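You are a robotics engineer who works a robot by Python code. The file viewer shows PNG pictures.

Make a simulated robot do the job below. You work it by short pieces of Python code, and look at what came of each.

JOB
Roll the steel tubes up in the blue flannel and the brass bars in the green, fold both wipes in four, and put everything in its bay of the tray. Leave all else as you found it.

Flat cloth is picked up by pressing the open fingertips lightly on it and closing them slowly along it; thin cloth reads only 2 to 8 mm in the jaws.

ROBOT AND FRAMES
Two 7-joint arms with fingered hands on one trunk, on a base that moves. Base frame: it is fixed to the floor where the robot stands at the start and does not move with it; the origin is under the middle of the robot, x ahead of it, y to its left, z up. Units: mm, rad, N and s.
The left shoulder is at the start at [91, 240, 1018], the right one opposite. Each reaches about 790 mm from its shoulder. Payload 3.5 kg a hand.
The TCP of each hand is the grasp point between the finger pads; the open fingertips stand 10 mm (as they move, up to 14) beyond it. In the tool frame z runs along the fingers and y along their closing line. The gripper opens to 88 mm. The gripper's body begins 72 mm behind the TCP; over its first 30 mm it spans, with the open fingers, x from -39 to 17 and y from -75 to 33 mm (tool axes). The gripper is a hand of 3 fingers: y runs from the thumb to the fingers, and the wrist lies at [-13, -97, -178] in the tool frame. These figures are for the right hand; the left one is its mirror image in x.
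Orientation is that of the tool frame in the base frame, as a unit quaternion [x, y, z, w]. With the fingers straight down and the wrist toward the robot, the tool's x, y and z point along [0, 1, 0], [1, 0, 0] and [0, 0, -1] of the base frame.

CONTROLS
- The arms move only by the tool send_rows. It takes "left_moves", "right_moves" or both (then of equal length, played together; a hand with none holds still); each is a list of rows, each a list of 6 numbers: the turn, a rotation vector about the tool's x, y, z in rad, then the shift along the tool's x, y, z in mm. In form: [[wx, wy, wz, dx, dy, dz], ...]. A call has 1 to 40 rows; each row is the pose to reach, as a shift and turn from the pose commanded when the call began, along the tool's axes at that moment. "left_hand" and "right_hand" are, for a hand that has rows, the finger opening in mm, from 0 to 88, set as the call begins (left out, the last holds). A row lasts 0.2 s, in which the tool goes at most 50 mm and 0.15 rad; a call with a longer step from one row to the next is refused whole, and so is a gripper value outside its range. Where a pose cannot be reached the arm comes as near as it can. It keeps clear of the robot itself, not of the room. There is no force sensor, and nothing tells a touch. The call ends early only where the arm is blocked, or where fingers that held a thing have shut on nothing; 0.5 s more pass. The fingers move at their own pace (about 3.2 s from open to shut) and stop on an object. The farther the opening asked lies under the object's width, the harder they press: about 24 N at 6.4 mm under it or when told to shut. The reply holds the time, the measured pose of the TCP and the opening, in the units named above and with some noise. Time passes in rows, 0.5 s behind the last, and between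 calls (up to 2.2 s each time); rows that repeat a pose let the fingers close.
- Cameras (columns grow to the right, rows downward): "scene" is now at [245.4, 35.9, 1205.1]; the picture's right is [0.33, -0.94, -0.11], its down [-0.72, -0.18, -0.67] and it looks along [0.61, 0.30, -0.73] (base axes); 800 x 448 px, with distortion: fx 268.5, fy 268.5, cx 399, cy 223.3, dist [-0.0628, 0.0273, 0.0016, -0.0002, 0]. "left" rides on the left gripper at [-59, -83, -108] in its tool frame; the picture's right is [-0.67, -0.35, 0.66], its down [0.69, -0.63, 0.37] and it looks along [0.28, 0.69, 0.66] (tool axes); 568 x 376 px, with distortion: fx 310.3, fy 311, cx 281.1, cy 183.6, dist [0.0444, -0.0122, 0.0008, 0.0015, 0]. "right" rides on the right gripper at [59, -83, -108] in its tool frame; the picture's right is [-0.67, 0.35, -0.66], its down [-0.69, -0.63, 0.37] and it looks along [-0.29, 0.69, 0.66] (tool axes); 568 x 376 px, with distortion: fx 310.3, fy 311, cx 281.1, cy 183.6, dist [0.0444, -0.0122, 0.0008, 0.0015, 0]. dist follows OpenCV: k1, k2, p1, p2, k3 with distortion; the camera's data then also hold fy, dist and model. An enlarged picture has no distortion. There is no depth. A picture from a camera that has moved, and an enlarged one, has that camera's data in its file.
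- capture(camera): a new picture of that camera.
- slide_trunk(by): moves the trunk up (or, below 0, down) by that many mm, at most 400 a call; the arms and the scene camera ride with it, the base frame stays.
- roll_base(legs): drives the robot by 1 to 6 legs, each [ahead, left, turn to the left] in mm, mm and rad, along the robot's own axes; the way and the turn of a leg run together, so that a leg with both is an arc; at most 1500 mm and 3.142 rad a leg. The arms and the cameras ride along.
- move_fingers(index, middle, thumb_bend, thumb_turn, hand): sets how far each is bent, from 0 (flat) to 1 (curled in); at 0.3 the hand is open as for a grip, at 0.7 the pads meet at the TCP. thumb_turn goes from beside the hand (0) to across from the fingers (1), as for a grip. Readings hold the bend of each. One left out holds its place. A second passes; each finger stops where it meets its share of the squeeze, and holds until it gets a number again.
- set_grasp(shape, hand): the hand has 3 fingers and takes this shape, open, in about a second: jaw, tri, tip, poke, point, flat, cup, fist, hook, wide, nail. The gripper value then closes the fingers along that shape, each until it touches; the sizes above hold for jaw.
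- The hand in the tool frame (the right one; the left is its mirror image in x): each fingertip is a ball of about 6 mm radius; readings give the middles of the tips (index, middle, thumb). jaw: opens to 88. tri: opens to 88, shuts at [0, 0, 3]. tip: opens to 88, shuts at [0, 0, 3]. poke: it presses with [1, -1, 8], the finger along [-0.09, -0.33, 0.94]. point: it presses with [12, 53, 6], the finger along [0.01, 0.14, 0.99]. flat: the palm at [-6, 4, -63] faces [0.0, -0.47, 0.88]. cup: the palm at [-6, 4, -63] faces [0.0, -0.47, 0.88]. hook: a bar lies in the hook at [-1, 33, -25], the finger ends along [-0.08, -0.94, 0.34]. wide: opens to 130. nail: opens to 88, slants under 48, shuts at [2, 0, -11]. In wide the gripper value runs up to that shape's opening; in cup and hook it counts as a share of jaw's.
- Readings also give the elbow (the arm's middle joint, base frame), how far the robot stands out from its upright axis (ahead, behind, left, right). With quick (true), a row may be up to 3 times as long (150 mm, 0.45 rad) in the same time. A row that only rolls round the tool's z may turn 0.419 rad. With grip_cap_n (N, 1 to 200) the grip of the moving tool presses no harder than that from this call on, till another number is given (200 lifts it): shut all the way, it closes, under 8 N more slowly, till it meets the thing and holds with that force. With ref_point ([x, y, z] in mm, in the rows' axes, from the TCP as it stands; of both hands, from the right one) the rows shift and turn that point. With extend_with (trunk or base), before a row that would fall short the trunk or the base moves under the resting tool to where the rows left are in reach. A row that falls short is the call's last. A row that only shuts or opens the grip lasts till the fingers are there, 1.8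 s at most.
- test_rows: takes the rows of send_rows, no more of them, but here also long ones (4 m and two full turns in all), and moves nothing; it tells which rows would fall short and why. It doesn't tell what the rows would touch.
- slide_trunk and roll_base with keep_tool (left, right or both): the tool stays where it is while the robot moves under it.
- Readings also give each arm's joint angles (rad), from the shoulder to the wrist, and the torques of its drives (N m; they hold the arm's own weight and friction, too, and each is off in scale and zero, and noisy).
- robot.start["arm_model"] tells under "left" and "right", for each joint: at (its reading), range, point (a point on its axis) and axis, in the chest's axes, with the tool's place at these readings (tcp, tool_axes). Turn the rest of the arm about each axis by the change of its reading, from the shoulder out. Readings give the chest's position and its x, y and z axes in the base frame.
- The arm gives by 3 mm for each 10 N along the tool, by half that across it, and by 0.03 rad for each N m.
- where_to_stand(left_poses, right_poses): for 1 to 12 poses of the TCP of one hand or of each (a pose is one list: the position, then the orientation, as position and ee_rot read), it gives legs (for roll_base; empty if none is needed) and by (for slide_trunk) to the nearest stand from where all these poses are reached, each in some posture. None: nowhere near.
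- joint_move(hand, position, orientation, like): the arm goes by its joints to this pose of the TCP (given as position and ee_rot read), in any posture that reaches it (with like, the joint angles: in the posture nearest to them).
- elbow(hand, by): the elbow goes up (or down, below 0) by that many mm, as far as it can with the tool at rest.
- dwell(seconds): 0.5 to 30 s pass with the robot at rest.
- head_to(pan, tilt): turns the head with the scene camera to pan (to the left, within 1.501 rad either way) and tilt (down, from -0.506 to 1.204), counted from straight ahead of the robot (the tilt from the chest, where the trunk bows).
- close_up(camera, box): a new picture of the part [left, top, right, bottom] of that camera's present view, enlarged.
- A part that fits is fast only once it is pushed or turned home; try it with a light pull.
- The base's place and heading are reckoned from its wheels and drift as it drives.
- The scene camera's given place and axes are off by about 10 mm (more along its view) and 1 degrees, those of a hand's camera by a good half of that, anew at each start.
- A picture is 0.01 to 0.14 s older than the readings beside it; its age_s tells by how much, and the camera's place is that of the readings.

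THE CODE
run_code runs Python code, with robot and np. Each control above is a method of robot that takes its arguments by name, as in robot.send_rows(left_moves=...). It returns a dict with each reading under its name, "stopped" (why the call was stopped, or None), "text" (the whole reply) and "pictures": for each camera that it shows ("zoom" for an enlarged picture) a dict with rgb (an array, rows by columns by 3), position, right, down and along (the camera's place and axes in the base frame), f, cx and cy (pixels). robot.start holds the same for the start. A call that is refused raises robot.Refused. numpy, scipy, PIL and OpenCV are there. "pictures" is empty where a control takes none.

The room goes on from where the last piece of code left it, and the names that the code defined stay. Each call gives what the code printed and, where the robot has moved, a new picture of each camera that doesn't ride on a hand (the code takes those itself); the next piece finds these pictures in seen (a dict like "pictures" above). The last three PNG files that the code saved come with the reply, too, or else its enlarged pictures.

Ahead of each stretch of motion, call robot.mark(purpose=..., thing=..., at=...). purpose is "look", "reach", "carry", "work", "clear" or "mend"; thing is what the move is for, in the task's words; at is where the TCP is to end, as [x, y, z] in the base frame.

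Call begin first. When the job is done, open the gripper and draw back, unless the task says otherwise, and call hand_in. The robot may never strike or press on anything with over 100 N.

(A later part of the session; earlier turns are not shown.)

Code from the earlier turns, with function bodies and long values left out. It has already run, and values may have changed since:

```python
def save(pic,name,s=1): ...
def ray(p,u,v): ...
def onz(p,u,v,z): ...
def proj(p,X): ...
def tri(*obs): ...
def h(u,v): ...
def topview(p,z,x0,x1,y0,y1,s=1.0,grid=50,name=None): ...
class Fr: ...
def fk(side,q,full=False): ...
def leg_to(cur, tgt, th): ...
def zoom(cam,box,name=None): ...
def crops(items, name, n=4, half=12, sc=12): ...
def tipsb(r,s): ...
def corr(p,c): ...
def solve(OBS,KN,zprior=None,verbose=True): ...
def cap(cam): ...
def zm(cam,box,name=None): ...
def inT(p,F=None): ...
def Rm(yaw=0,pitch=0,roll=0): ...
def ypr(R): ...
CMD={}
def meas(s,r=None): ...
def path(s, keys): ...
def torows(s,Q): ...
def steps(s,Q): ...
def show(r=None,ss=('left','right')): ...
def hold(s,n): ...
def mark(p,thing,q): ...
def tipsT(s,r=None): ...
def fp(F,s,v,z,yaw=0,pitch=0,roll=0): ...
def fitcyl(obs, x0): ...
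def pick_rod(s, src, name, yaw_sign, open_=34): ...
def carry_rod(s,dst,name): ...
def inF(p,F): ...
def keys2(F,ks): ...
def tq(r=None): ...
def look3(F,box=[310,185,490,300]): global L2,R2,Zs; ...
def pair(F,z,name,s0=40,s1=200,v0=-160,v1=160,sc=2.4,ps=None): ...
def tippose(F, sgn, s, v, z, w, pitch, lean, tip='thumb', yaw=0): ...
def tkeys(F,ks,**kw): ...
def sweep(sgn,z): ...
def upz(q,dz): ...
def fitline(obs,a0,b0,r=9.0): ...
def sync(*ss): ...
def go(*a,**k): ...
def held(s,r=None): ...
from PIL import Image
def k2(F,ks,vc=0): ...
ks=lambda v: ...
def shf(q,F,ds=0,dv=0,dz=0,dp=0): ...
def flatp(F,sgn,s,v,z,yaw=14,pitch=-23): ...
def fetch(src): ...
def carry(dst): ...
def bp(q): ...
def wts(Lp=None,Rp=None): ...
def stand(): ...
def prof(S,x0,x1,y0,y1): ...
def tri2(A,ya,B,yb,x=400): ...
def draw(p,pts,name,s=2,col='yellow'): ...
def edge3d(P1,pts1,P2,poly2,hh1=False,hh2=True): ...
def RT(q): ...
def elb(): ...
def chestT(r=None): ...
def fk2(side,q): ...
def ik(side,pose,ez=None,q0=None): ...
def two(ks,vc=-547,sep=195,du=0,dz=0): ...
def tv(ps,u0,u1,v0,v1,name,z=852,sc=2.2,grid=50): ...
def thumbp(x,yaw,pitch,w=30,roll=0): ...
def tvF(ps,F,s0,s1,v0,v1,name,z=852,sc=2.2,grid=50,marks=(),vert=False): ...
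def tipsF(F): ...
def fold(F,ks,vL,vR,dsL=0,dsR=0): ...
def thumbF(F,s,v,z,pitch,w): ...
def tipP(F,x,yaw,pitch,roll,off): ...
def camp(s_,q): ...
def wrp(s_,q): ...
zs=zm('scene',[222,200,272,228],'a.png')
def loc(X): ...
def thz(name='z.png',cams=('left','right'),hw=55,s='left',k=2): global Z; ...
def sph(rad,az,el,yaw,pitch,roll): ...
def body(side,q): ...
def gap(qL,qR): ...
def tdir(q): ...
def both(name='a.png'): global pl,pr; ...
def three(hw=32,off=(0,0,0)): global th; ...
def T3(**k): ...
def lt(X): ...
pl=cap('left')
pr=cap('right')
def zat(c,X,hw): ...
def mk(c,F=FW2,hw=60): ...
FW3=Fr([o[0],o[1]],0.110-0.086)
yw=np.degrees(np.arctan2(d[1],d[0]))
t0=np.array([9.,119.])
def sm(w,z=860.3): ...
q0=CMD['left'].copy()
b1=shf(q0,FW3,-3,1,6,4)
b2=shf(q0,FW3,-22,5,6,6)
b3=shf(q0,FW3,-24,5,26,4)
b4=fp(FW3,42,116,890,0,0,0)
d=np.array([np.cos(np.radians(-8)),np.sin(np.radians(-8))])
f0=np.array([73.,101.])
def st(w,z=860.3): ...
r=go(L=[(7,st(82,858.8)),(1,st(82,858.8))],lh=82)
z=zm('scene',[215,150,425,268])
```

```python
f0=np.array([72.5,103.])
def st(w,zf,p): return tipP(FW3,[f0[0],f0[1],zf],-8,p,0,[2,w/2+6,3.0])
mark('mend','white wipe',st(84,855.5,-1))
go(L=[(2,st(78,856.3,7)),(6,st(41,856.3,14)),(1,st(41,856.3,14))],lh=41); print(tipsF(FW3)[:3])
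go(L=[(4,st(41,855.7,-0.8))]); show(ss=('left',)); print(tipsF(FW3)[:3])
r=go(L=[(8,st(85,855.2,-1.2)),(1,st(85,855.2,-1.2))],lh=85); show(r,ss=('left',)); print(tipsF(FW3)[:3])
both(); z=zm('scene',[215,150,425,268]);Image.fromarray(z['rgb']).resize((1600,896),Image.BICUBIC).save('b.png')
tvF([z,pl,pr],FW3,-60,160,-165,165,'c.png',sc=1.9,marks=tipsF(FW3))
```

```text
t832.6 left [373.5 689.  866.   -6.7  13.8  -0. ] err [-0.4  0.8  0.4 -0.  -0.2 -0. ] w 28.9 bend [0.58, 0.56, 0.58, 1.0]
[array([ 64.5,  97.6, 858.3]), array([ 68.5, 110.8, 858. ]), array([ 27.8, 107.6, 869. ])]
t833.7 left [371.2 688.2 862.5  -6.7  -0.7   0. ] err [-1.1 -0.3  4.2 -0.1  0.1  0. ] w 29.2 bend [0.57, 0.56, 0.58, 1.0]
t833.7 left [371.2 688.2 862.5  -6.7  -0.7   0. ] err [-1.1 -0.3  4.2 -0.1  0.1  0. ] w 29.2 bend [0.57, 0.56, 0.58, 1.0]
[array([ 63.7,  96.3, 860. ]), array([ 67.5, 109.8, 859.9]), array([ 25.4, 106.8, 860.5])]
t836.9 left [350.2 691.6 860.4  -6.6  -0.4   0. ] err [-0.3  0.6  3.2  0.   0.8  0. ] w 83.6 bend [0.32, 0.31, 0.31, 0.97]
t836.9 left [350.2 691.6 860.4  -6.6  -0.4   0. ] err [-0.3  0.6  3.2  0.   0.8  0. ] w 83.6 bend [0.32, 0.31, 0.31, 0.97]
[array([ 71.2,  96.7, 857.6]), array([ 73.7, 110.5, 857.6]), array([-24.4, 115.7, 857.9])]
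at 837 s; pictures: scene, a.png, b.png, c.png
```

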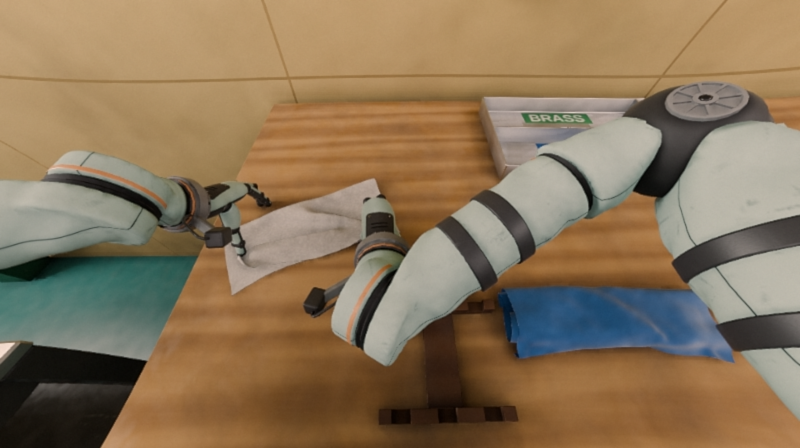

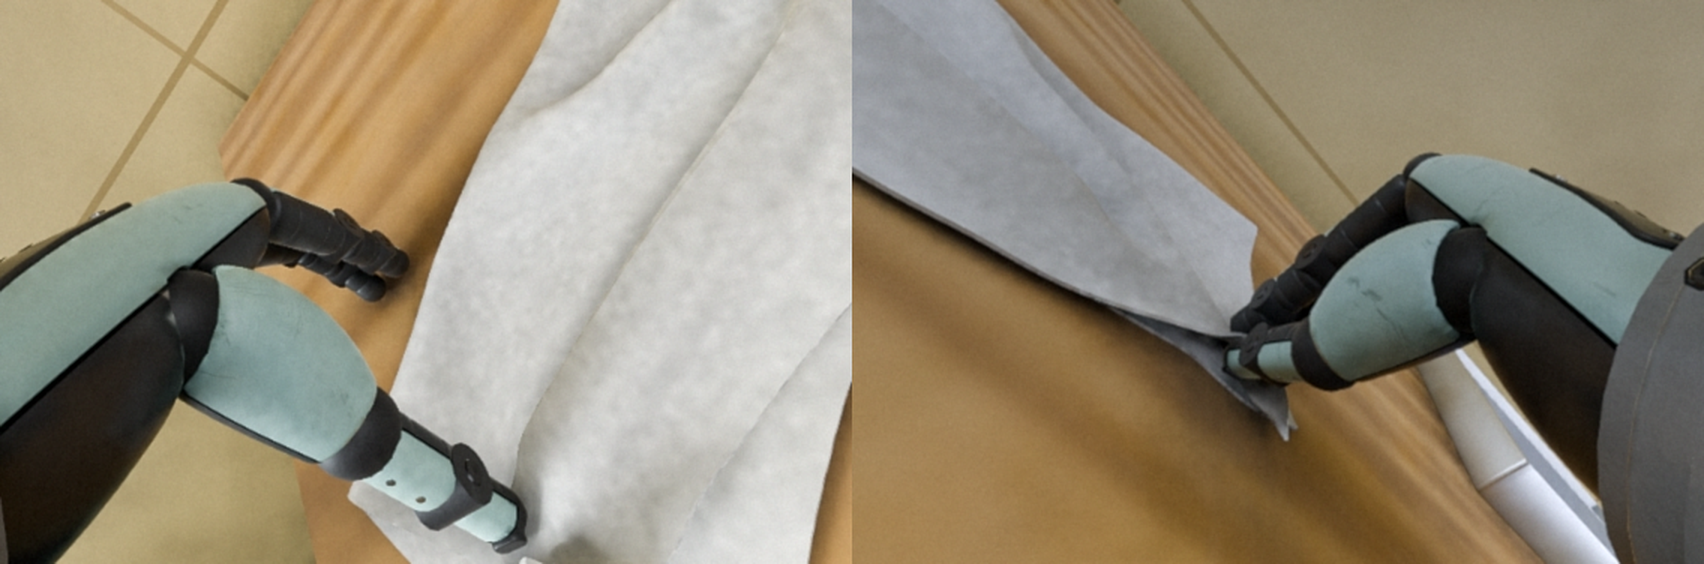

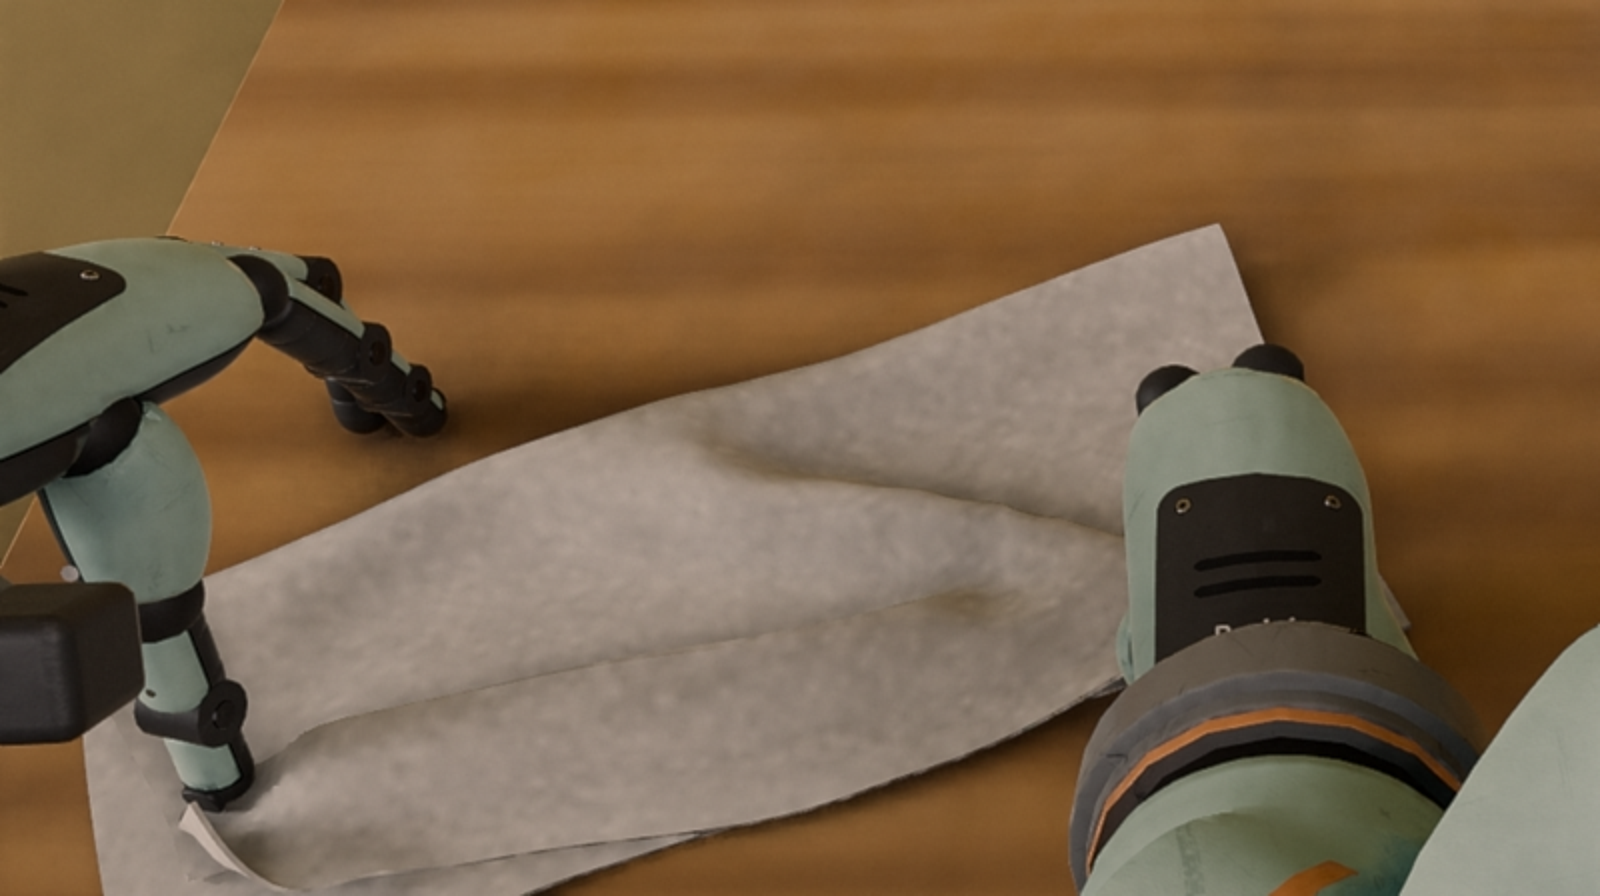

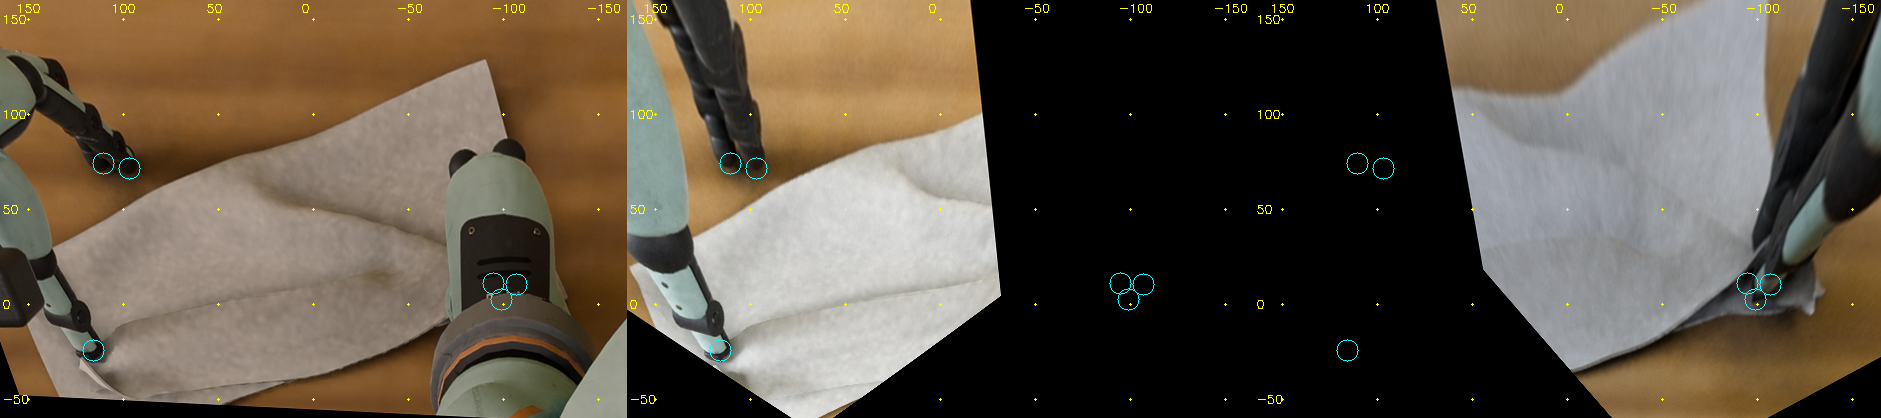

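```python
qL=CMD['left'].copy(); qR=CMD['right'].copy()
mark('mend','white wipe',upz(qL,40))
go(L=[(2,shf(qL,FW3,2,0,10,0)),(3,shf(qL,FW3,0,0,36,0))],R=[(3,qR),(2,shf(qR,FW3,-3,0,4,2))],rh=20)
r=go(L=[(8,fp(FW3,-45,112,900,10,0,-8))],R=[(3,shf(qR,FW3,-6,0,32,12)),(5,fp(FW3,0,-45,915,8,4,14))],lh=30); show(r); elb()
both(); z=zm('scene',[200,160,425,310]);Image.fromarray(z['rgb']).resize((1600,int(1600*z['rgb'].shape[0]/z['rgb'].shape[1])),Image.BICUBIC).save('b.png')
tvF([z,pl,pr],FW3,-120,150,-150,180,'c.png',sc=1.9,marks=tipsF(FW3))
```

```text
t838.3 left [350.  691.2 892.9  -6.6  -1.1  -0. ] err [-0.5  0.2 -0.3  0.   0.1 -0. ] w 83.6 bend [0.32, 0.31, 0.31, 0.97]
t838.3 right [337.6 483.4 870.7   1.2 -26.1  -0. ] err [ 0.3 -0.5  0.7 -0.2 -0.1 -0. ] w 20.4 bend [0.61, 0.61, 0.61, 1.0]
t840.2 left [299.9 693.  898.    6.4  -0.3  -5.7] err [18.6 -0.6 -2.  -5.  -0.3  2.3] w 29.6 bend [0.57, 0.57, 0.57, 1.0]
t840.2 right [330.7 518.4 911.6   6.4  -1.2   9.2] err [  0.7 -19.3  -3.4  -3.   -5.2  -4.8] w 20.0 bend [0.61, 0.61, 0.61, 1.0]
['left hand out of reach, approached as far as the arm can: row 6 (row 6: joint 4 at its end (1 is at the shoulder); short by 8.0 mm and 0.035 rad)']
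Traceback (most recent call last):
  File "code306", line 5, in <module>
    r=go(L=[(8,fp(FW3,-45,112,900,10,0,-8))],R=[(3,shf(qR,FW3,-6,0,32,12)),(5,fp(FW3,0,-45,915,8,4,14))],lh=30); show(r); elb()
  File "code53", line 9, in go
    print([l for l in r['text'].split('\n') if 'reach' in l or 'short' in l]);sync();raise RuntimeError('short')
                                                                                     ^^^^^^^^^^^^^^^^^^^^^^^^^^^
RuntimeError: short
at 840 s; pictures: scene
```

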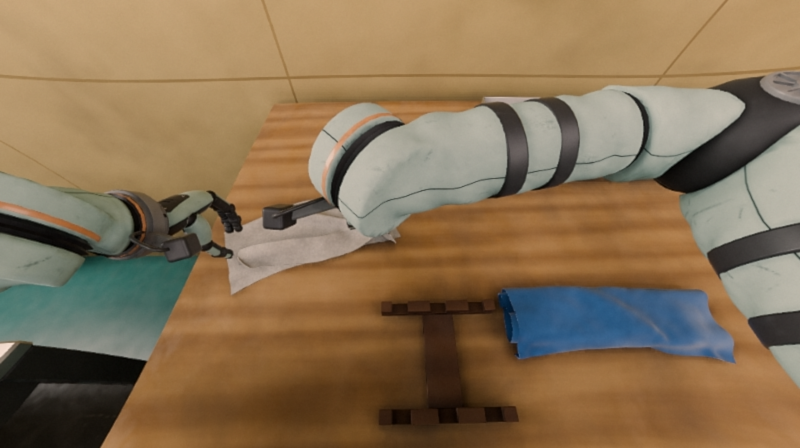

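```python
show(); elb(); stand()
def look(F=FW3,s0=-120,s1=150,v0=-150,v1=180,box=[200,160,425,310]):
    global zs
    both(); zs=zm('scene',box);Image.fromarray(zs['rgb']).resize((1500,int(1500*zs['rgb'].shape[0]/zs['rgb'].shape[1])),Image.BICUBIC).save('b.png')
    tvF([zs,pl,pr],F,s0,s1,v0,v1,'c.png',sc=620/(v1-v0),marks=tipsF(F))
look()
```

```text
t840.2 left [299.9 693.  898.    6.4  -0.3  -5.7] err [0. 0. 0. 0. 0. 0.] w 29.6 bend [0.57, 0.57, 0.57, 1.0]
t840.2 right [330.7 518.4 911.6   6.4  -1.2   9.2] err [0. 0. 0. 0. 0. 0.] w 20.0 bend [0.61, 0.61, 0.61, 1.0]
elbows [  82.1  963.9 1001. ] [ 268.9  180.7 1079. ] 
 jl [0.75, 1.393, -0.208, 2.52, 1.682, -1.916, 1.934] 
 jr [1.854, 0.593, -1.239, 2.011, 1.567, -1.854, 2.339]
at 840 s; pictures: a.png, b.png, c.png
```

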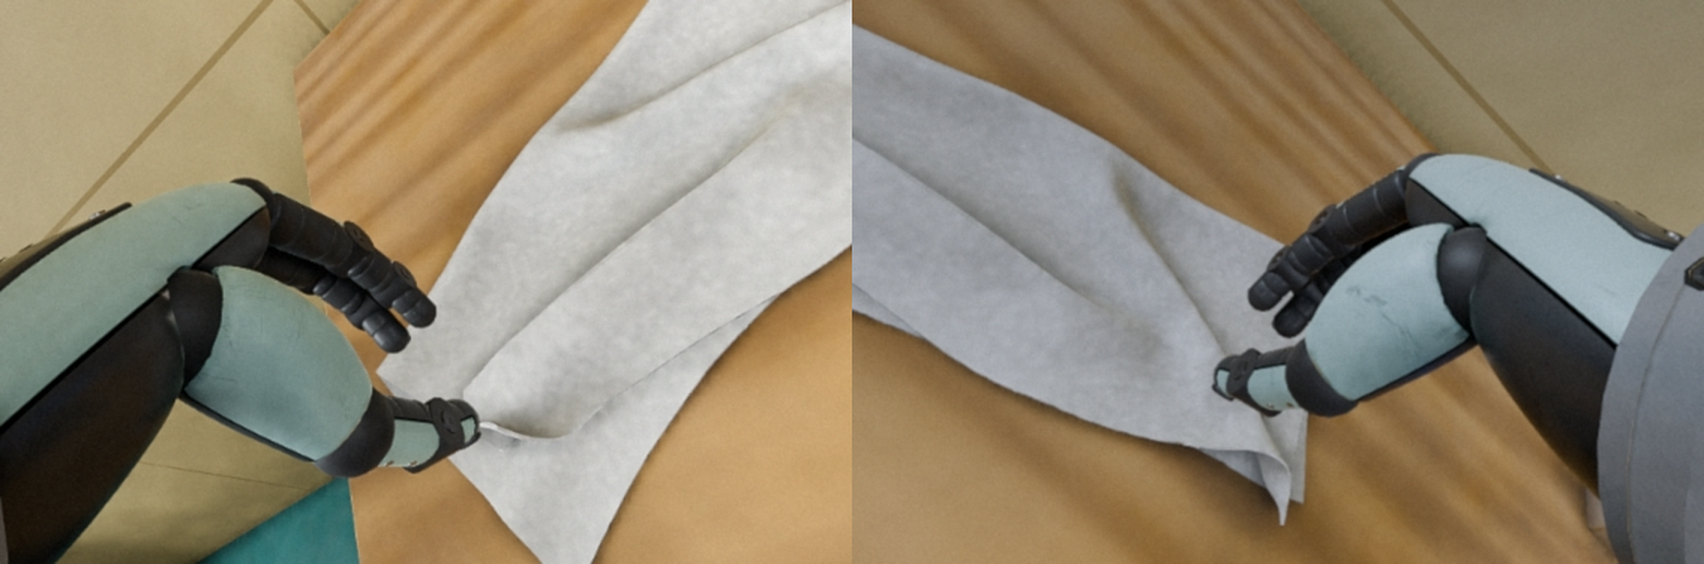

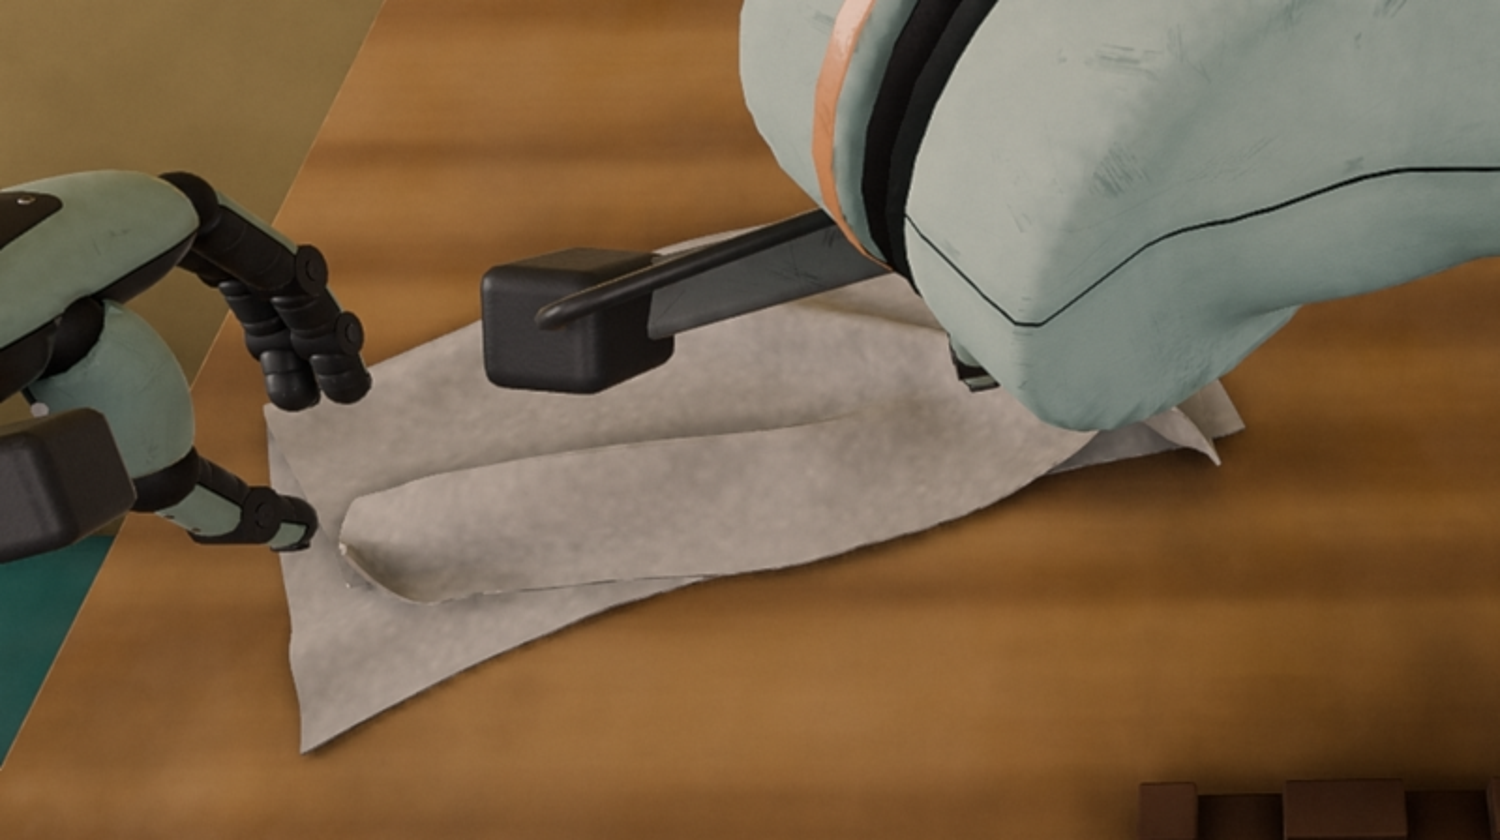

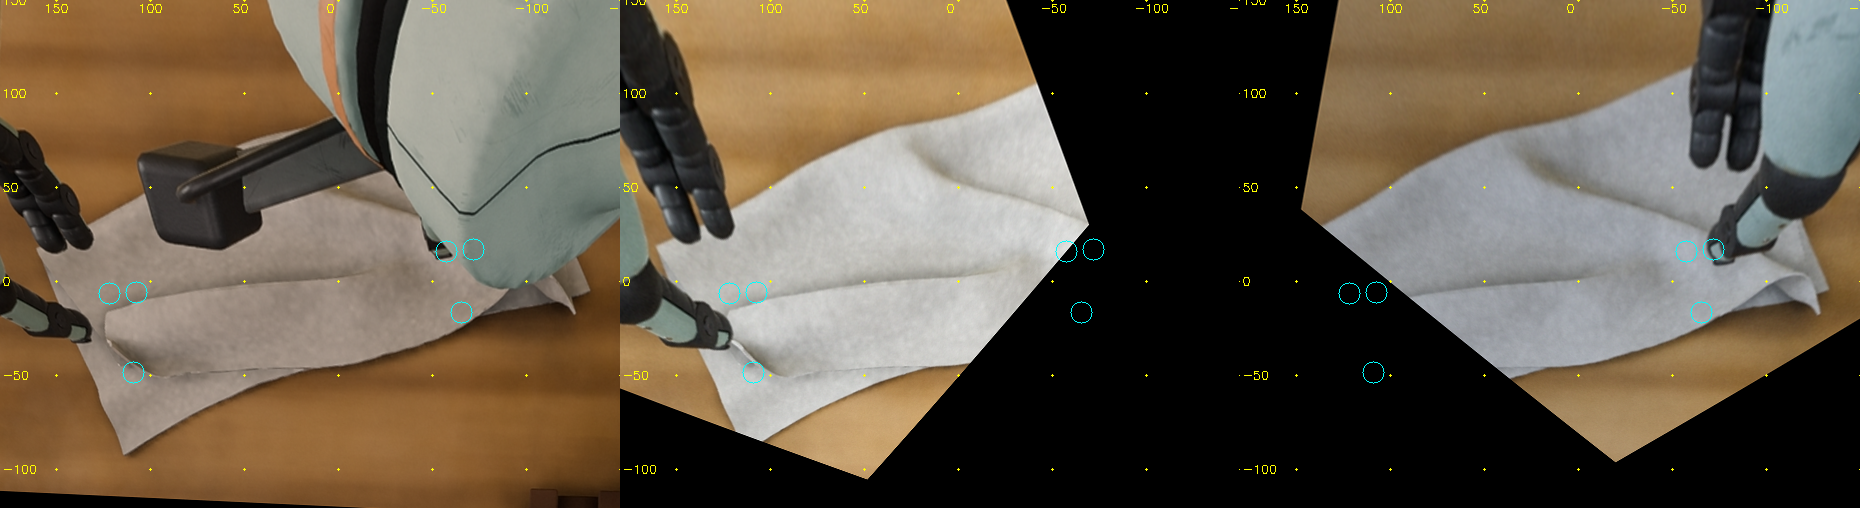

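```python
o=FW3.b([-49,-9.5,0]); FW4=Fr([o[0],o[1]],FW3.th+np.radians(19.2))
k=zs['rgb'].shape[1]/1500
X,e=tri((inT(pl),487/1.5,425/1.5),(inT(zs),343*k,547*k)); print('A',FW4.t(X),e)
X,e=tri((inT(pl),570/1.5,435/1.5),(inT(zs),425*k,602*k)); print('V',FW4.t(X),e)
X,e=tri((inT(pl),468/1.5,388/1.5),(inT(zs),352*k,502*k)); print('fold',FW4.t(X),e)
tvF([zs,pl,pr],FW4,-40,160,-160,160,'c.png',sc=1.95,grid=20)
midR2=[-9,9,3.5]; midL2=[9,12,3.5]
for pinp in [(10,8,28),(25,10,25),(-10,10,28)]:
  pin=tipP(FW4,[100,72,855],pinp[0],pinp[1],pinp[2],midR2)
  for lp in [(-25,22,-20),(-35,20,-20),(-45,15,-15)]:
    a=tipP(FW4,[43,88,857],*lp,midL2); b=tipP(FW4,[0,94,857],*lp,midL2)
    print(pinp,lp,gap(a,pin),gap(b,pin),ik('left',b,1040)[0],ik('right',pin,1020)[0])
```

```text
A [ 49.1 112.2 865.5] [0.0, 0.0]
V [ 28.7  95.6 858. ] [0.0, 0.0]
fold [ 61.9 107.9 868.2] [0.9, 0.9]
(10, 8, 28) (-25, 22, -20) (np.float64(-26.3), np.int64(6), np.int64(6)) (np.float64(7.6), np.int64(1), np.int64(3)) [ 0.8  1.6 -0.4  2.5  1.9 -1.5  1.7] [ 1.8  0.2 -1.2  1.4  1.5 -1.1  1.5]
(10, 8, 28) (-35, 20, -20) (np.float64(-14.4), np.int64(6), np.int64(6)) (np.float64(4.5), np.int64(1), np.int64(3)) [ 0.7  1.6 -0.4  2.4  2.  -1.4  1.4] [ 1.8  0.2 -1.2  1.4  1.5 -1.1  1.5]
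(10, 8, 28) (-45, 15, -15) (np.float64(-17.2), np.int64(1), np.int64(2)) (np.float64(5.5), np.int64(1), np.int64(3)) [ 0.7  1.6 -0.4  2.5  1.9 -1.4  1.2] [ 1.8  0.2 -1.2  1.4  1.5 -1.1  1.5]
(25, 10, 25) (-25, 22, -20) (np.float64(-11.6), np.int64(6), np.int64(6)) (np.float64(15.0), np.int64(1), np.int64(2)) [ 0.8  1.6 -0.4  2.5  1.9 -1.5  1.7] [ 1.8  0.2 -1.2  1.2  1.8 -1.2  1.1]
(25, 10, 25) (-35, 20, -20) (np.float64(-8.0), np.int64(1), np.int64(2)) (np.float64(14.5), np.int64(1), np.int64(3)) [ 0.7  1.6 -0.4  2.4  2.  -1.4  1.4] [ 1.8  0.2 -1.2  1.2  1.8 -1.2  1.1]
(25, 10, 25) (-45, 15, -15) (np.float64(-14.0), np.int64(1), np.int64(2)) (np.float64(15.6), np.int64(1), np.int64(3)) [ 0.7  1.6 -0.4  2.5  1.9 -1.4  1.2] [ 1.8  0.2 -1.2  1.2  1.8 -1.2  1.1]
(-10, 10, 28) (-25, 22, -20) (np.float64(-23.6), np.int64(6), np.int64(6)) (np.float64(-9.2), np.int64(5), np.int64(6)) [ 0.8  1.6 -0.4  2.5  1.9 -1.5  1.7] [ 1.8  0.2 -1.2  1.4  1.4 -1.4  2.1]
(-10, 10, 28) (-35, 20, -20) (np.float64(-20.8), np.int64(6), np.int64(6)) (np.float64(-8.9), np.int64(5), np.int64(6)) [ 0.7  1.6 -0.4  2.4  2.  -1.4  1.4] [ 1.8  0.2 -1.2  1.4  1.4 -1.4  2.1]
(-10, 10, 28) (-45, 15, -15) (np.float64(-22.2), np.int64(1), np.int64(3)) (np.float64(-8.3), np.int64(5), np.int64(6)) [ 0.7  1.6 -0.4  2.5  1.9 -1.4  1.2] [ 1.8  0.2 -1.2  1.4  1.4 -1.4  2.1]
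at 840 s; pictures: c.png
```

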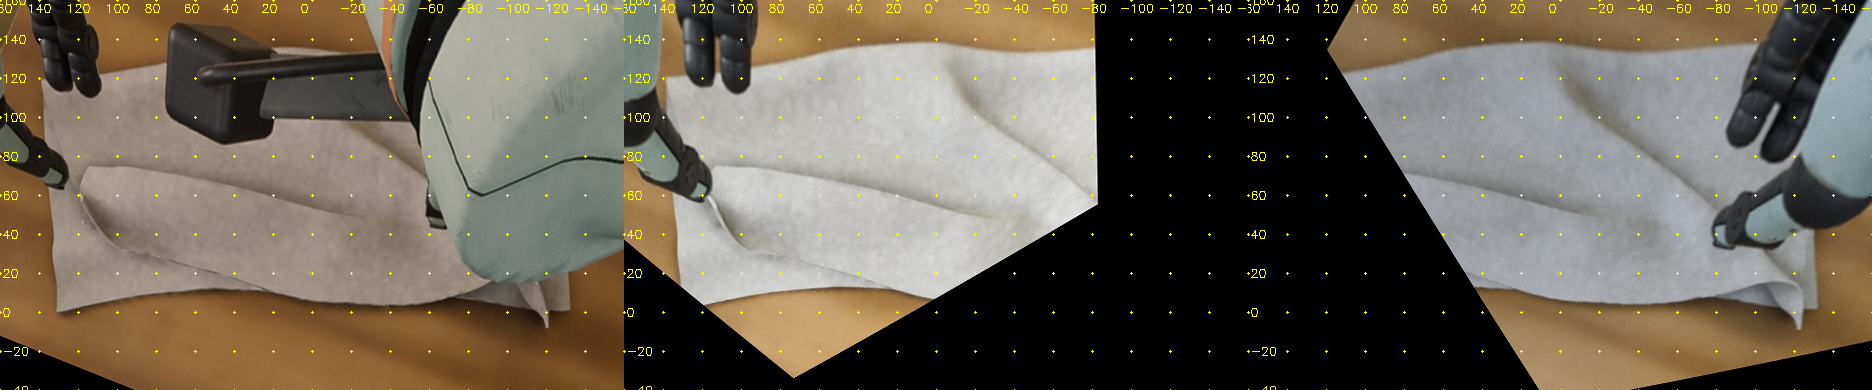

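```python
import itertools
res=[]
for pinp in [(10,8,32),(25,8,30),(35,8,25)]:
  pin=tipP(FW4,[108,52,855],pinp[0],pinp[1],pinp[2],midR2); jr=ik('right',pin,1020)[0]
  for lp in [(-25,14,-30),(-40,12,-28),(-55,10,-22),(-70,10,-15)]:
    a=tipP(FW4,[41,86,857],*lp,midL2); b=tipP(FW4,[-2,102,857],*lp,midL2)
    print(pinp,lp,gap(a,pin)[0],gap(b,pin)[0],ik('left',b,1040)[0].round(2),jr)
```

```text
(10, 8, 32) (-25, 14, -30) 14.1 45.2 [ 0.1  1.6  0.1  2.5  1.8 -1.1  1.5] [ 1.7  0.3 -1.2  1.4  1.6 -1.   1.4]
(10, 8, 32) (-40, 12, -28) 9.2 40.1 [ 0.2  1.6  0.1  2.4  1.9 -1.1  1.1] [ 1.7  0.3 -1.2  1.4  1.6 -1.   1.4]
(10, 8, 32) (-55, 10, -22) 3.1 36.1 [ 0.4  1.6 -0.1  2.4  2.1 -1.2  0.8] [ 1.7  0.3 -1.2  1.4  1.6 -1.   1.4]
(10, 8, 32) (-70, 10, -15) -1.2 38.5 [ 0.6  1.6 -0.3  2.4  2.1 -1.3  0.5] [ 1.7  0.3 -1.2  1.4  1.6 -1.   1.4]
(25, 8, 30) (-25, 14, -30) 19.5 50.8 [ 0.1  1.6  0.1  2.5  1.8 -1.1  1.5] [ 1.8  0.3 -1.2  1.2  1.9 -1.1  0.9]
(25, 8, 30) (-40, 12, -28) 15.2 46.5 [ 0.2  1.6  0.1  2.4  1.9 -1.1  1.1] [ 1.8  0.3 -1.2  1.2  1.9 -1.1  0.9]
(25, 8, 30) (-55, 10, -22) 9.6 46.6 [ 0.4  1.6 -0.1  2.4  2.1 -1.2  0.8] [ 1.8  0.3 -1.2  1.2  1.9 -1.1  0.9]
(25, 8, 30) (-70, 10, -15) 8.8 48.9 [ 0.6  1.6 -0.3  2.4  2.1 -1.3  0.5] [ 1.8  0.3 -1.2  1.2  1.9 -1.1  0.9]
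(35, 8, 25) (-25, 14, -30) 21.8 54.6 [ 0.1  1.6  0.1  2.5  1.8 -1.1  1.5] [ 1.8  0.2 -1.2  1.1  2.  -1.2  0.7]
(35, 8, 25) (-40, 12, -28) 18.5 50.0 [ 0.2  1.6  0.1  2.4  1.9 -1.1  1.1] [ 1.8  0.2 -1.2  1.1  2.  -1.2  0.7]
(35, 8, 25) (-55, 10, -22) 12.8 50.1 [ 0.4  1.6 -0.1  2.4  2.1 -1.2  0.8] [ 1.8  0.2 -1.2  1.1  2.  -1.2  0.7]
(35, 8, 25) (-70, 10, -15) 12.2 52.9 [ 0.6  1.6 -0.3  2.4  2.1 -1.3  0.5] [ 1.8  0.2 -1.2  1.1  2.  -1.2  0.7]
at 840 s; pictures: none, as the robot has not moved
```

```python
midR2=[-9,12,3.5]
pin=tipP(FW4,[108,52,854.5],25,8,30,midR2); LPo=(-35,14,-30)
a=tipP(FW4,[39,85,857],*LPo,midL2); print(gap(upz(a,14),pin))
mark('mend','white wipe',pin)
r=go(L=[(6,upz(a,30)),(3,upz(a,20)),(3,upz(a,12))],R=[(9,upz(pin,22)),(3,pin)],lh=12,rh=12); show(r); elb(); print(tipsF(FW4))
look(FW4,-40,160,-160,160); mk('left')
```

```text
(np.float64(23.4), np.int64(0), np.int64(2))
t842.9 left [276.2 662.2 879.4 -14.5  13.8 -30.1] err [ 0.4  0.3  0.2 -0.1 -0.2 -0.1] w 12.9 bend [0.65, 0.65, 0.64, 1.0]
t842.9 right [351.5 656.3 865.7  45.9   7.7  29.9] err [ 0.3  1.1  2.1  0.3 -0.3 -0.1] w 11.8 bend [0.65, 0.66, 0.65, 1.0]
t842.9 left [276.2 662.2 879.4 -14.5  13.8 -30.1] err [ 0.4  0.3  0.2 -0.1 -0.2 -0.1] w 12.9 bend [0.65, 0.65, 0.64, 1.0]
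t842.9 right [351.5 656.3 865.7  45.9   7.7  29.9] err [ 0.3  1.1  2.1  0.3 -0.3 -0.1] w 11.8 bend [0.65, 0.66, 0.65, 1.0]
elbows [ 54.  958.3 935. ] [257.8 269.5 979. ] 
 jl [0.496, 1.204, 0.037, 2.3, 2.012, -1.649, 1.375] 
 jr [1.609, 0.202, -0.981, 1.258, 1.712, -1.286, 1.018]
[array([ 34. ,  74.6, 877.2]), array([ 39.1,  86.1, 869.6]), array([ 16.8,  92.7, 880.4]), array([104.5,  64.3, 864.1]), array([108. ,  52. , 857.5]), array([ 83.7,  49.6, 865.5])]
at 843 s; pictures: scene, b.png, c.png, z_left.png
```

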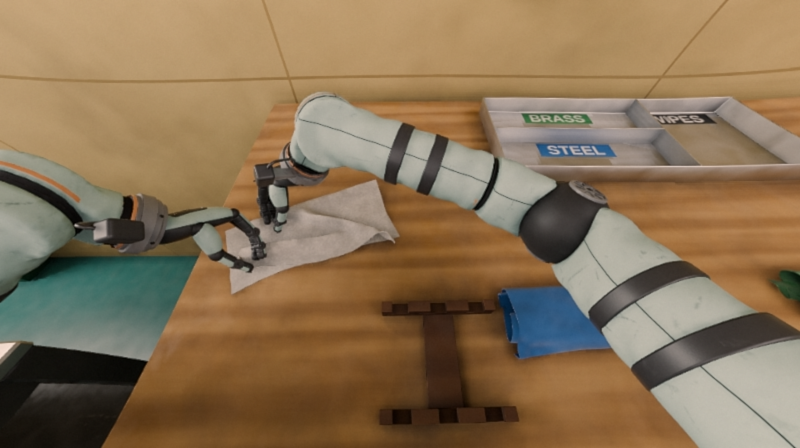

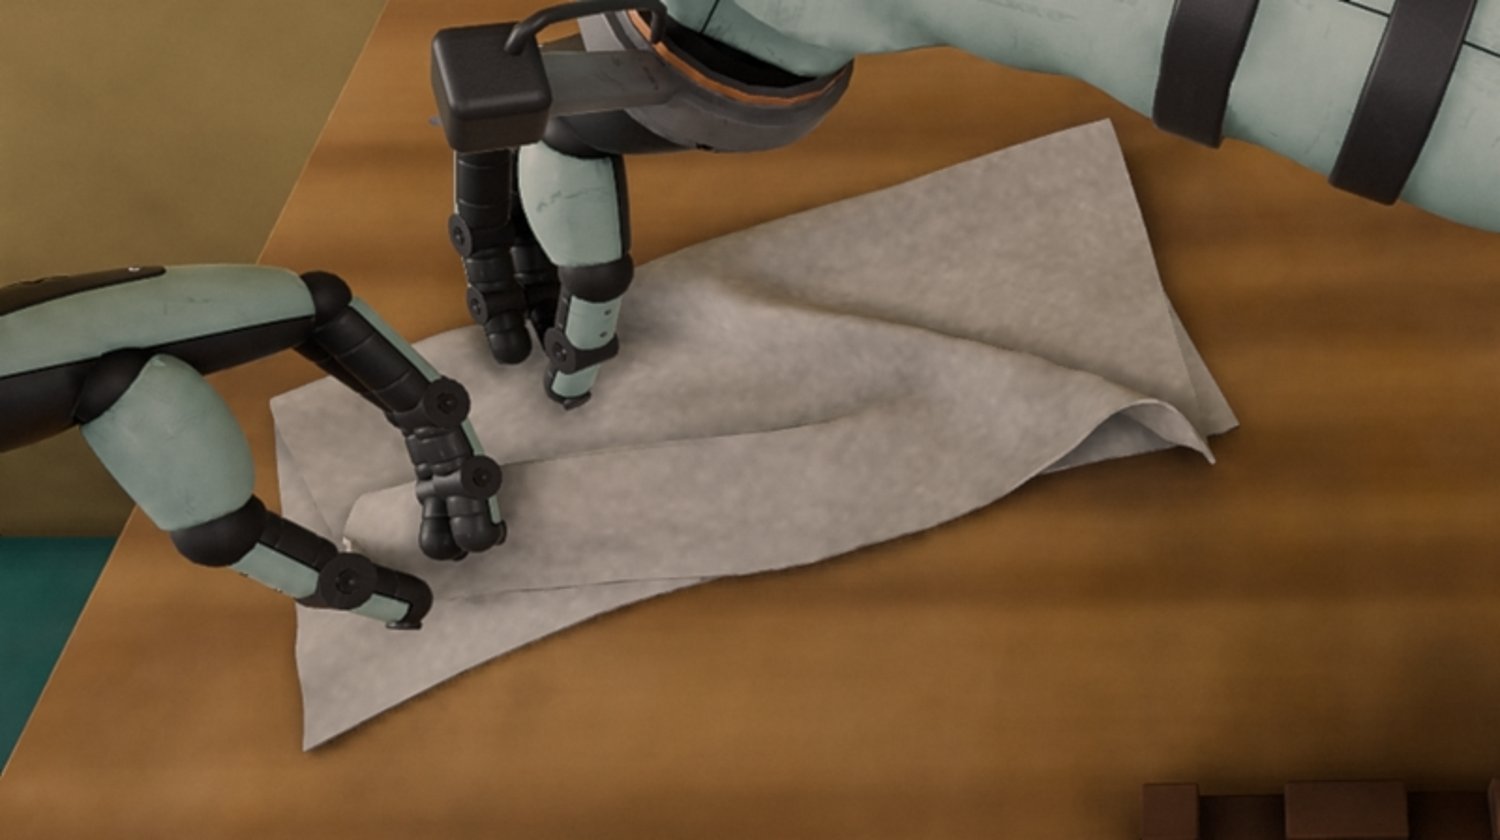

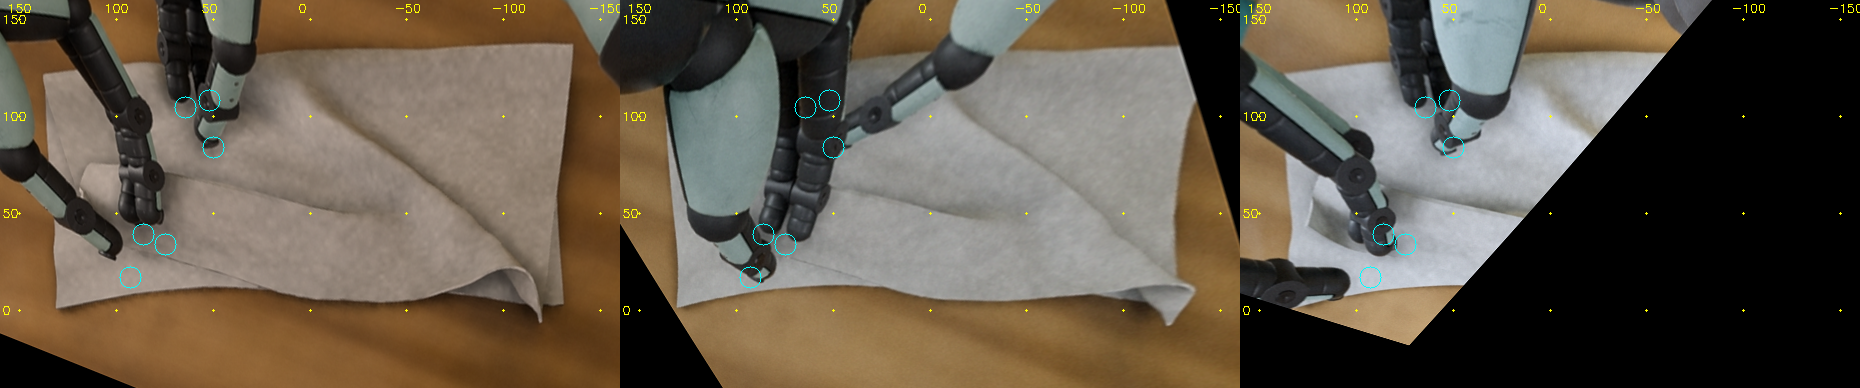

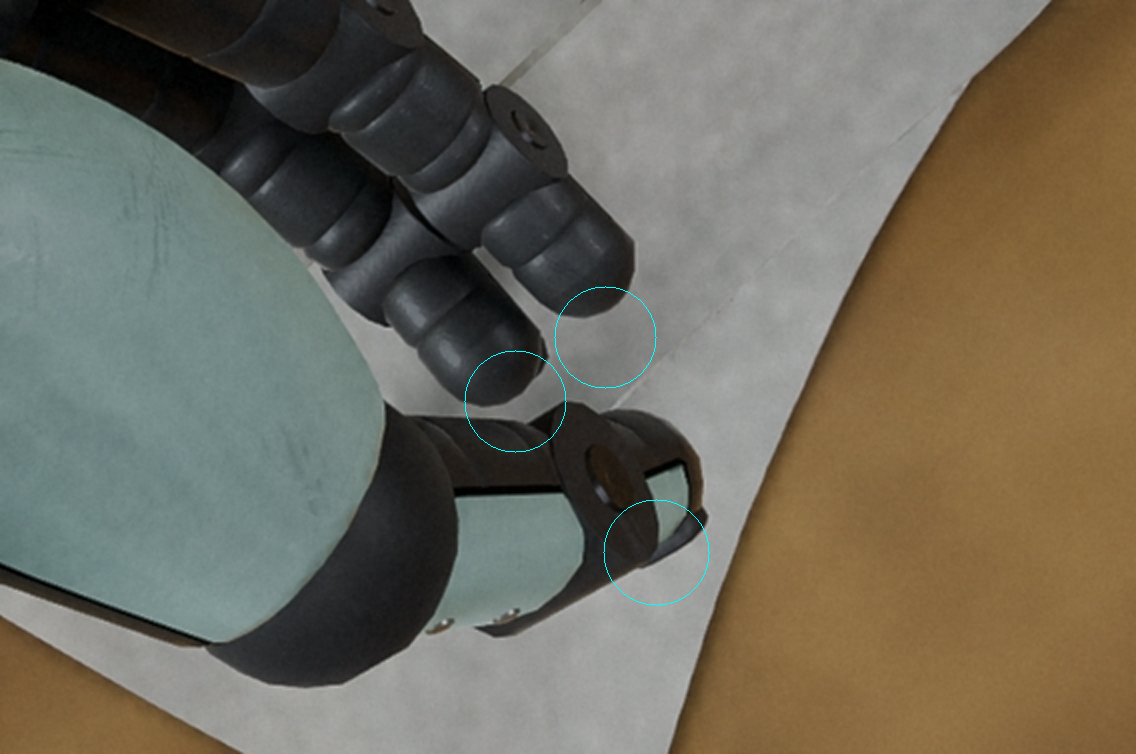

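```python
a=tipP(FW4,[37,85,856.6],*LPo,midL2); a2=tipP(FW4,[12,95,856.4],*LPo,midL2)
mark('mend','white wipe',a2)
r=go(L=[(3,a),(1,a),(6,a2)],R=[(3,upz(pin,-1.5)),(1,upz(pin,-1.5)),(6,upz(pin,-1.5))]); show(r); elb(); print(tipsF(FW4))
look(FW4,-40,160,-160,160)
```

```text
t845.2 left [248.3 662.4 868.2 -14.5  13.5 -29.9] err [ 1.3  0.6  1.6 -0.  -0.5  0.1] w 12.9 bend [0.65, 0.64, 0.64, 1.0]
t845.2 right [351.3 655.9 865.8  45.9   7.5  29.9] err [ 0.1  0.8  3.7  0.3 -0.5 -0.1] w 11.5 bend [0.65, 0.66, 0.65, 1.0]
t845.2 left [248.3 662.4 868.2 -14.5  13.5 -29.9] err [ 1.3  0.6  1.6 -0.  -0.5  0.1] w 12.9 bend [0.65, 0.64, 0.64, 1.0]
t845.2 right [351.3 655.9 865.8  45.9   7.5  29.9] err [ 0.1  0.8  3.7  0.3 -0.5 -0.1] w 11.5 bend [0.65, 0.66, 0.65, 1.0]
elbows [ 27.  962.9 926. ] [257.8 269.5 978. ] 
 jl [0.363, 1.192, 0.119, 2.395, 1.981, -1.63, 1.377] 
 jr [1.609, 0.202, -0.979, 1.258, 1.71, -1.285, 1.016]
[array([  7.9,  84.5, 866. ]), array([ 14.2,  96.3, 858.8]), array([ -9.3, 102.6, 869.1]), array([104.2,  64.1, 864.2]), array([107.7,  51.7, 857.6]), array([ 83.3,  49.3, 865.5])]
at 845 s; pictures: scene, a.png, b.png, c.png
```

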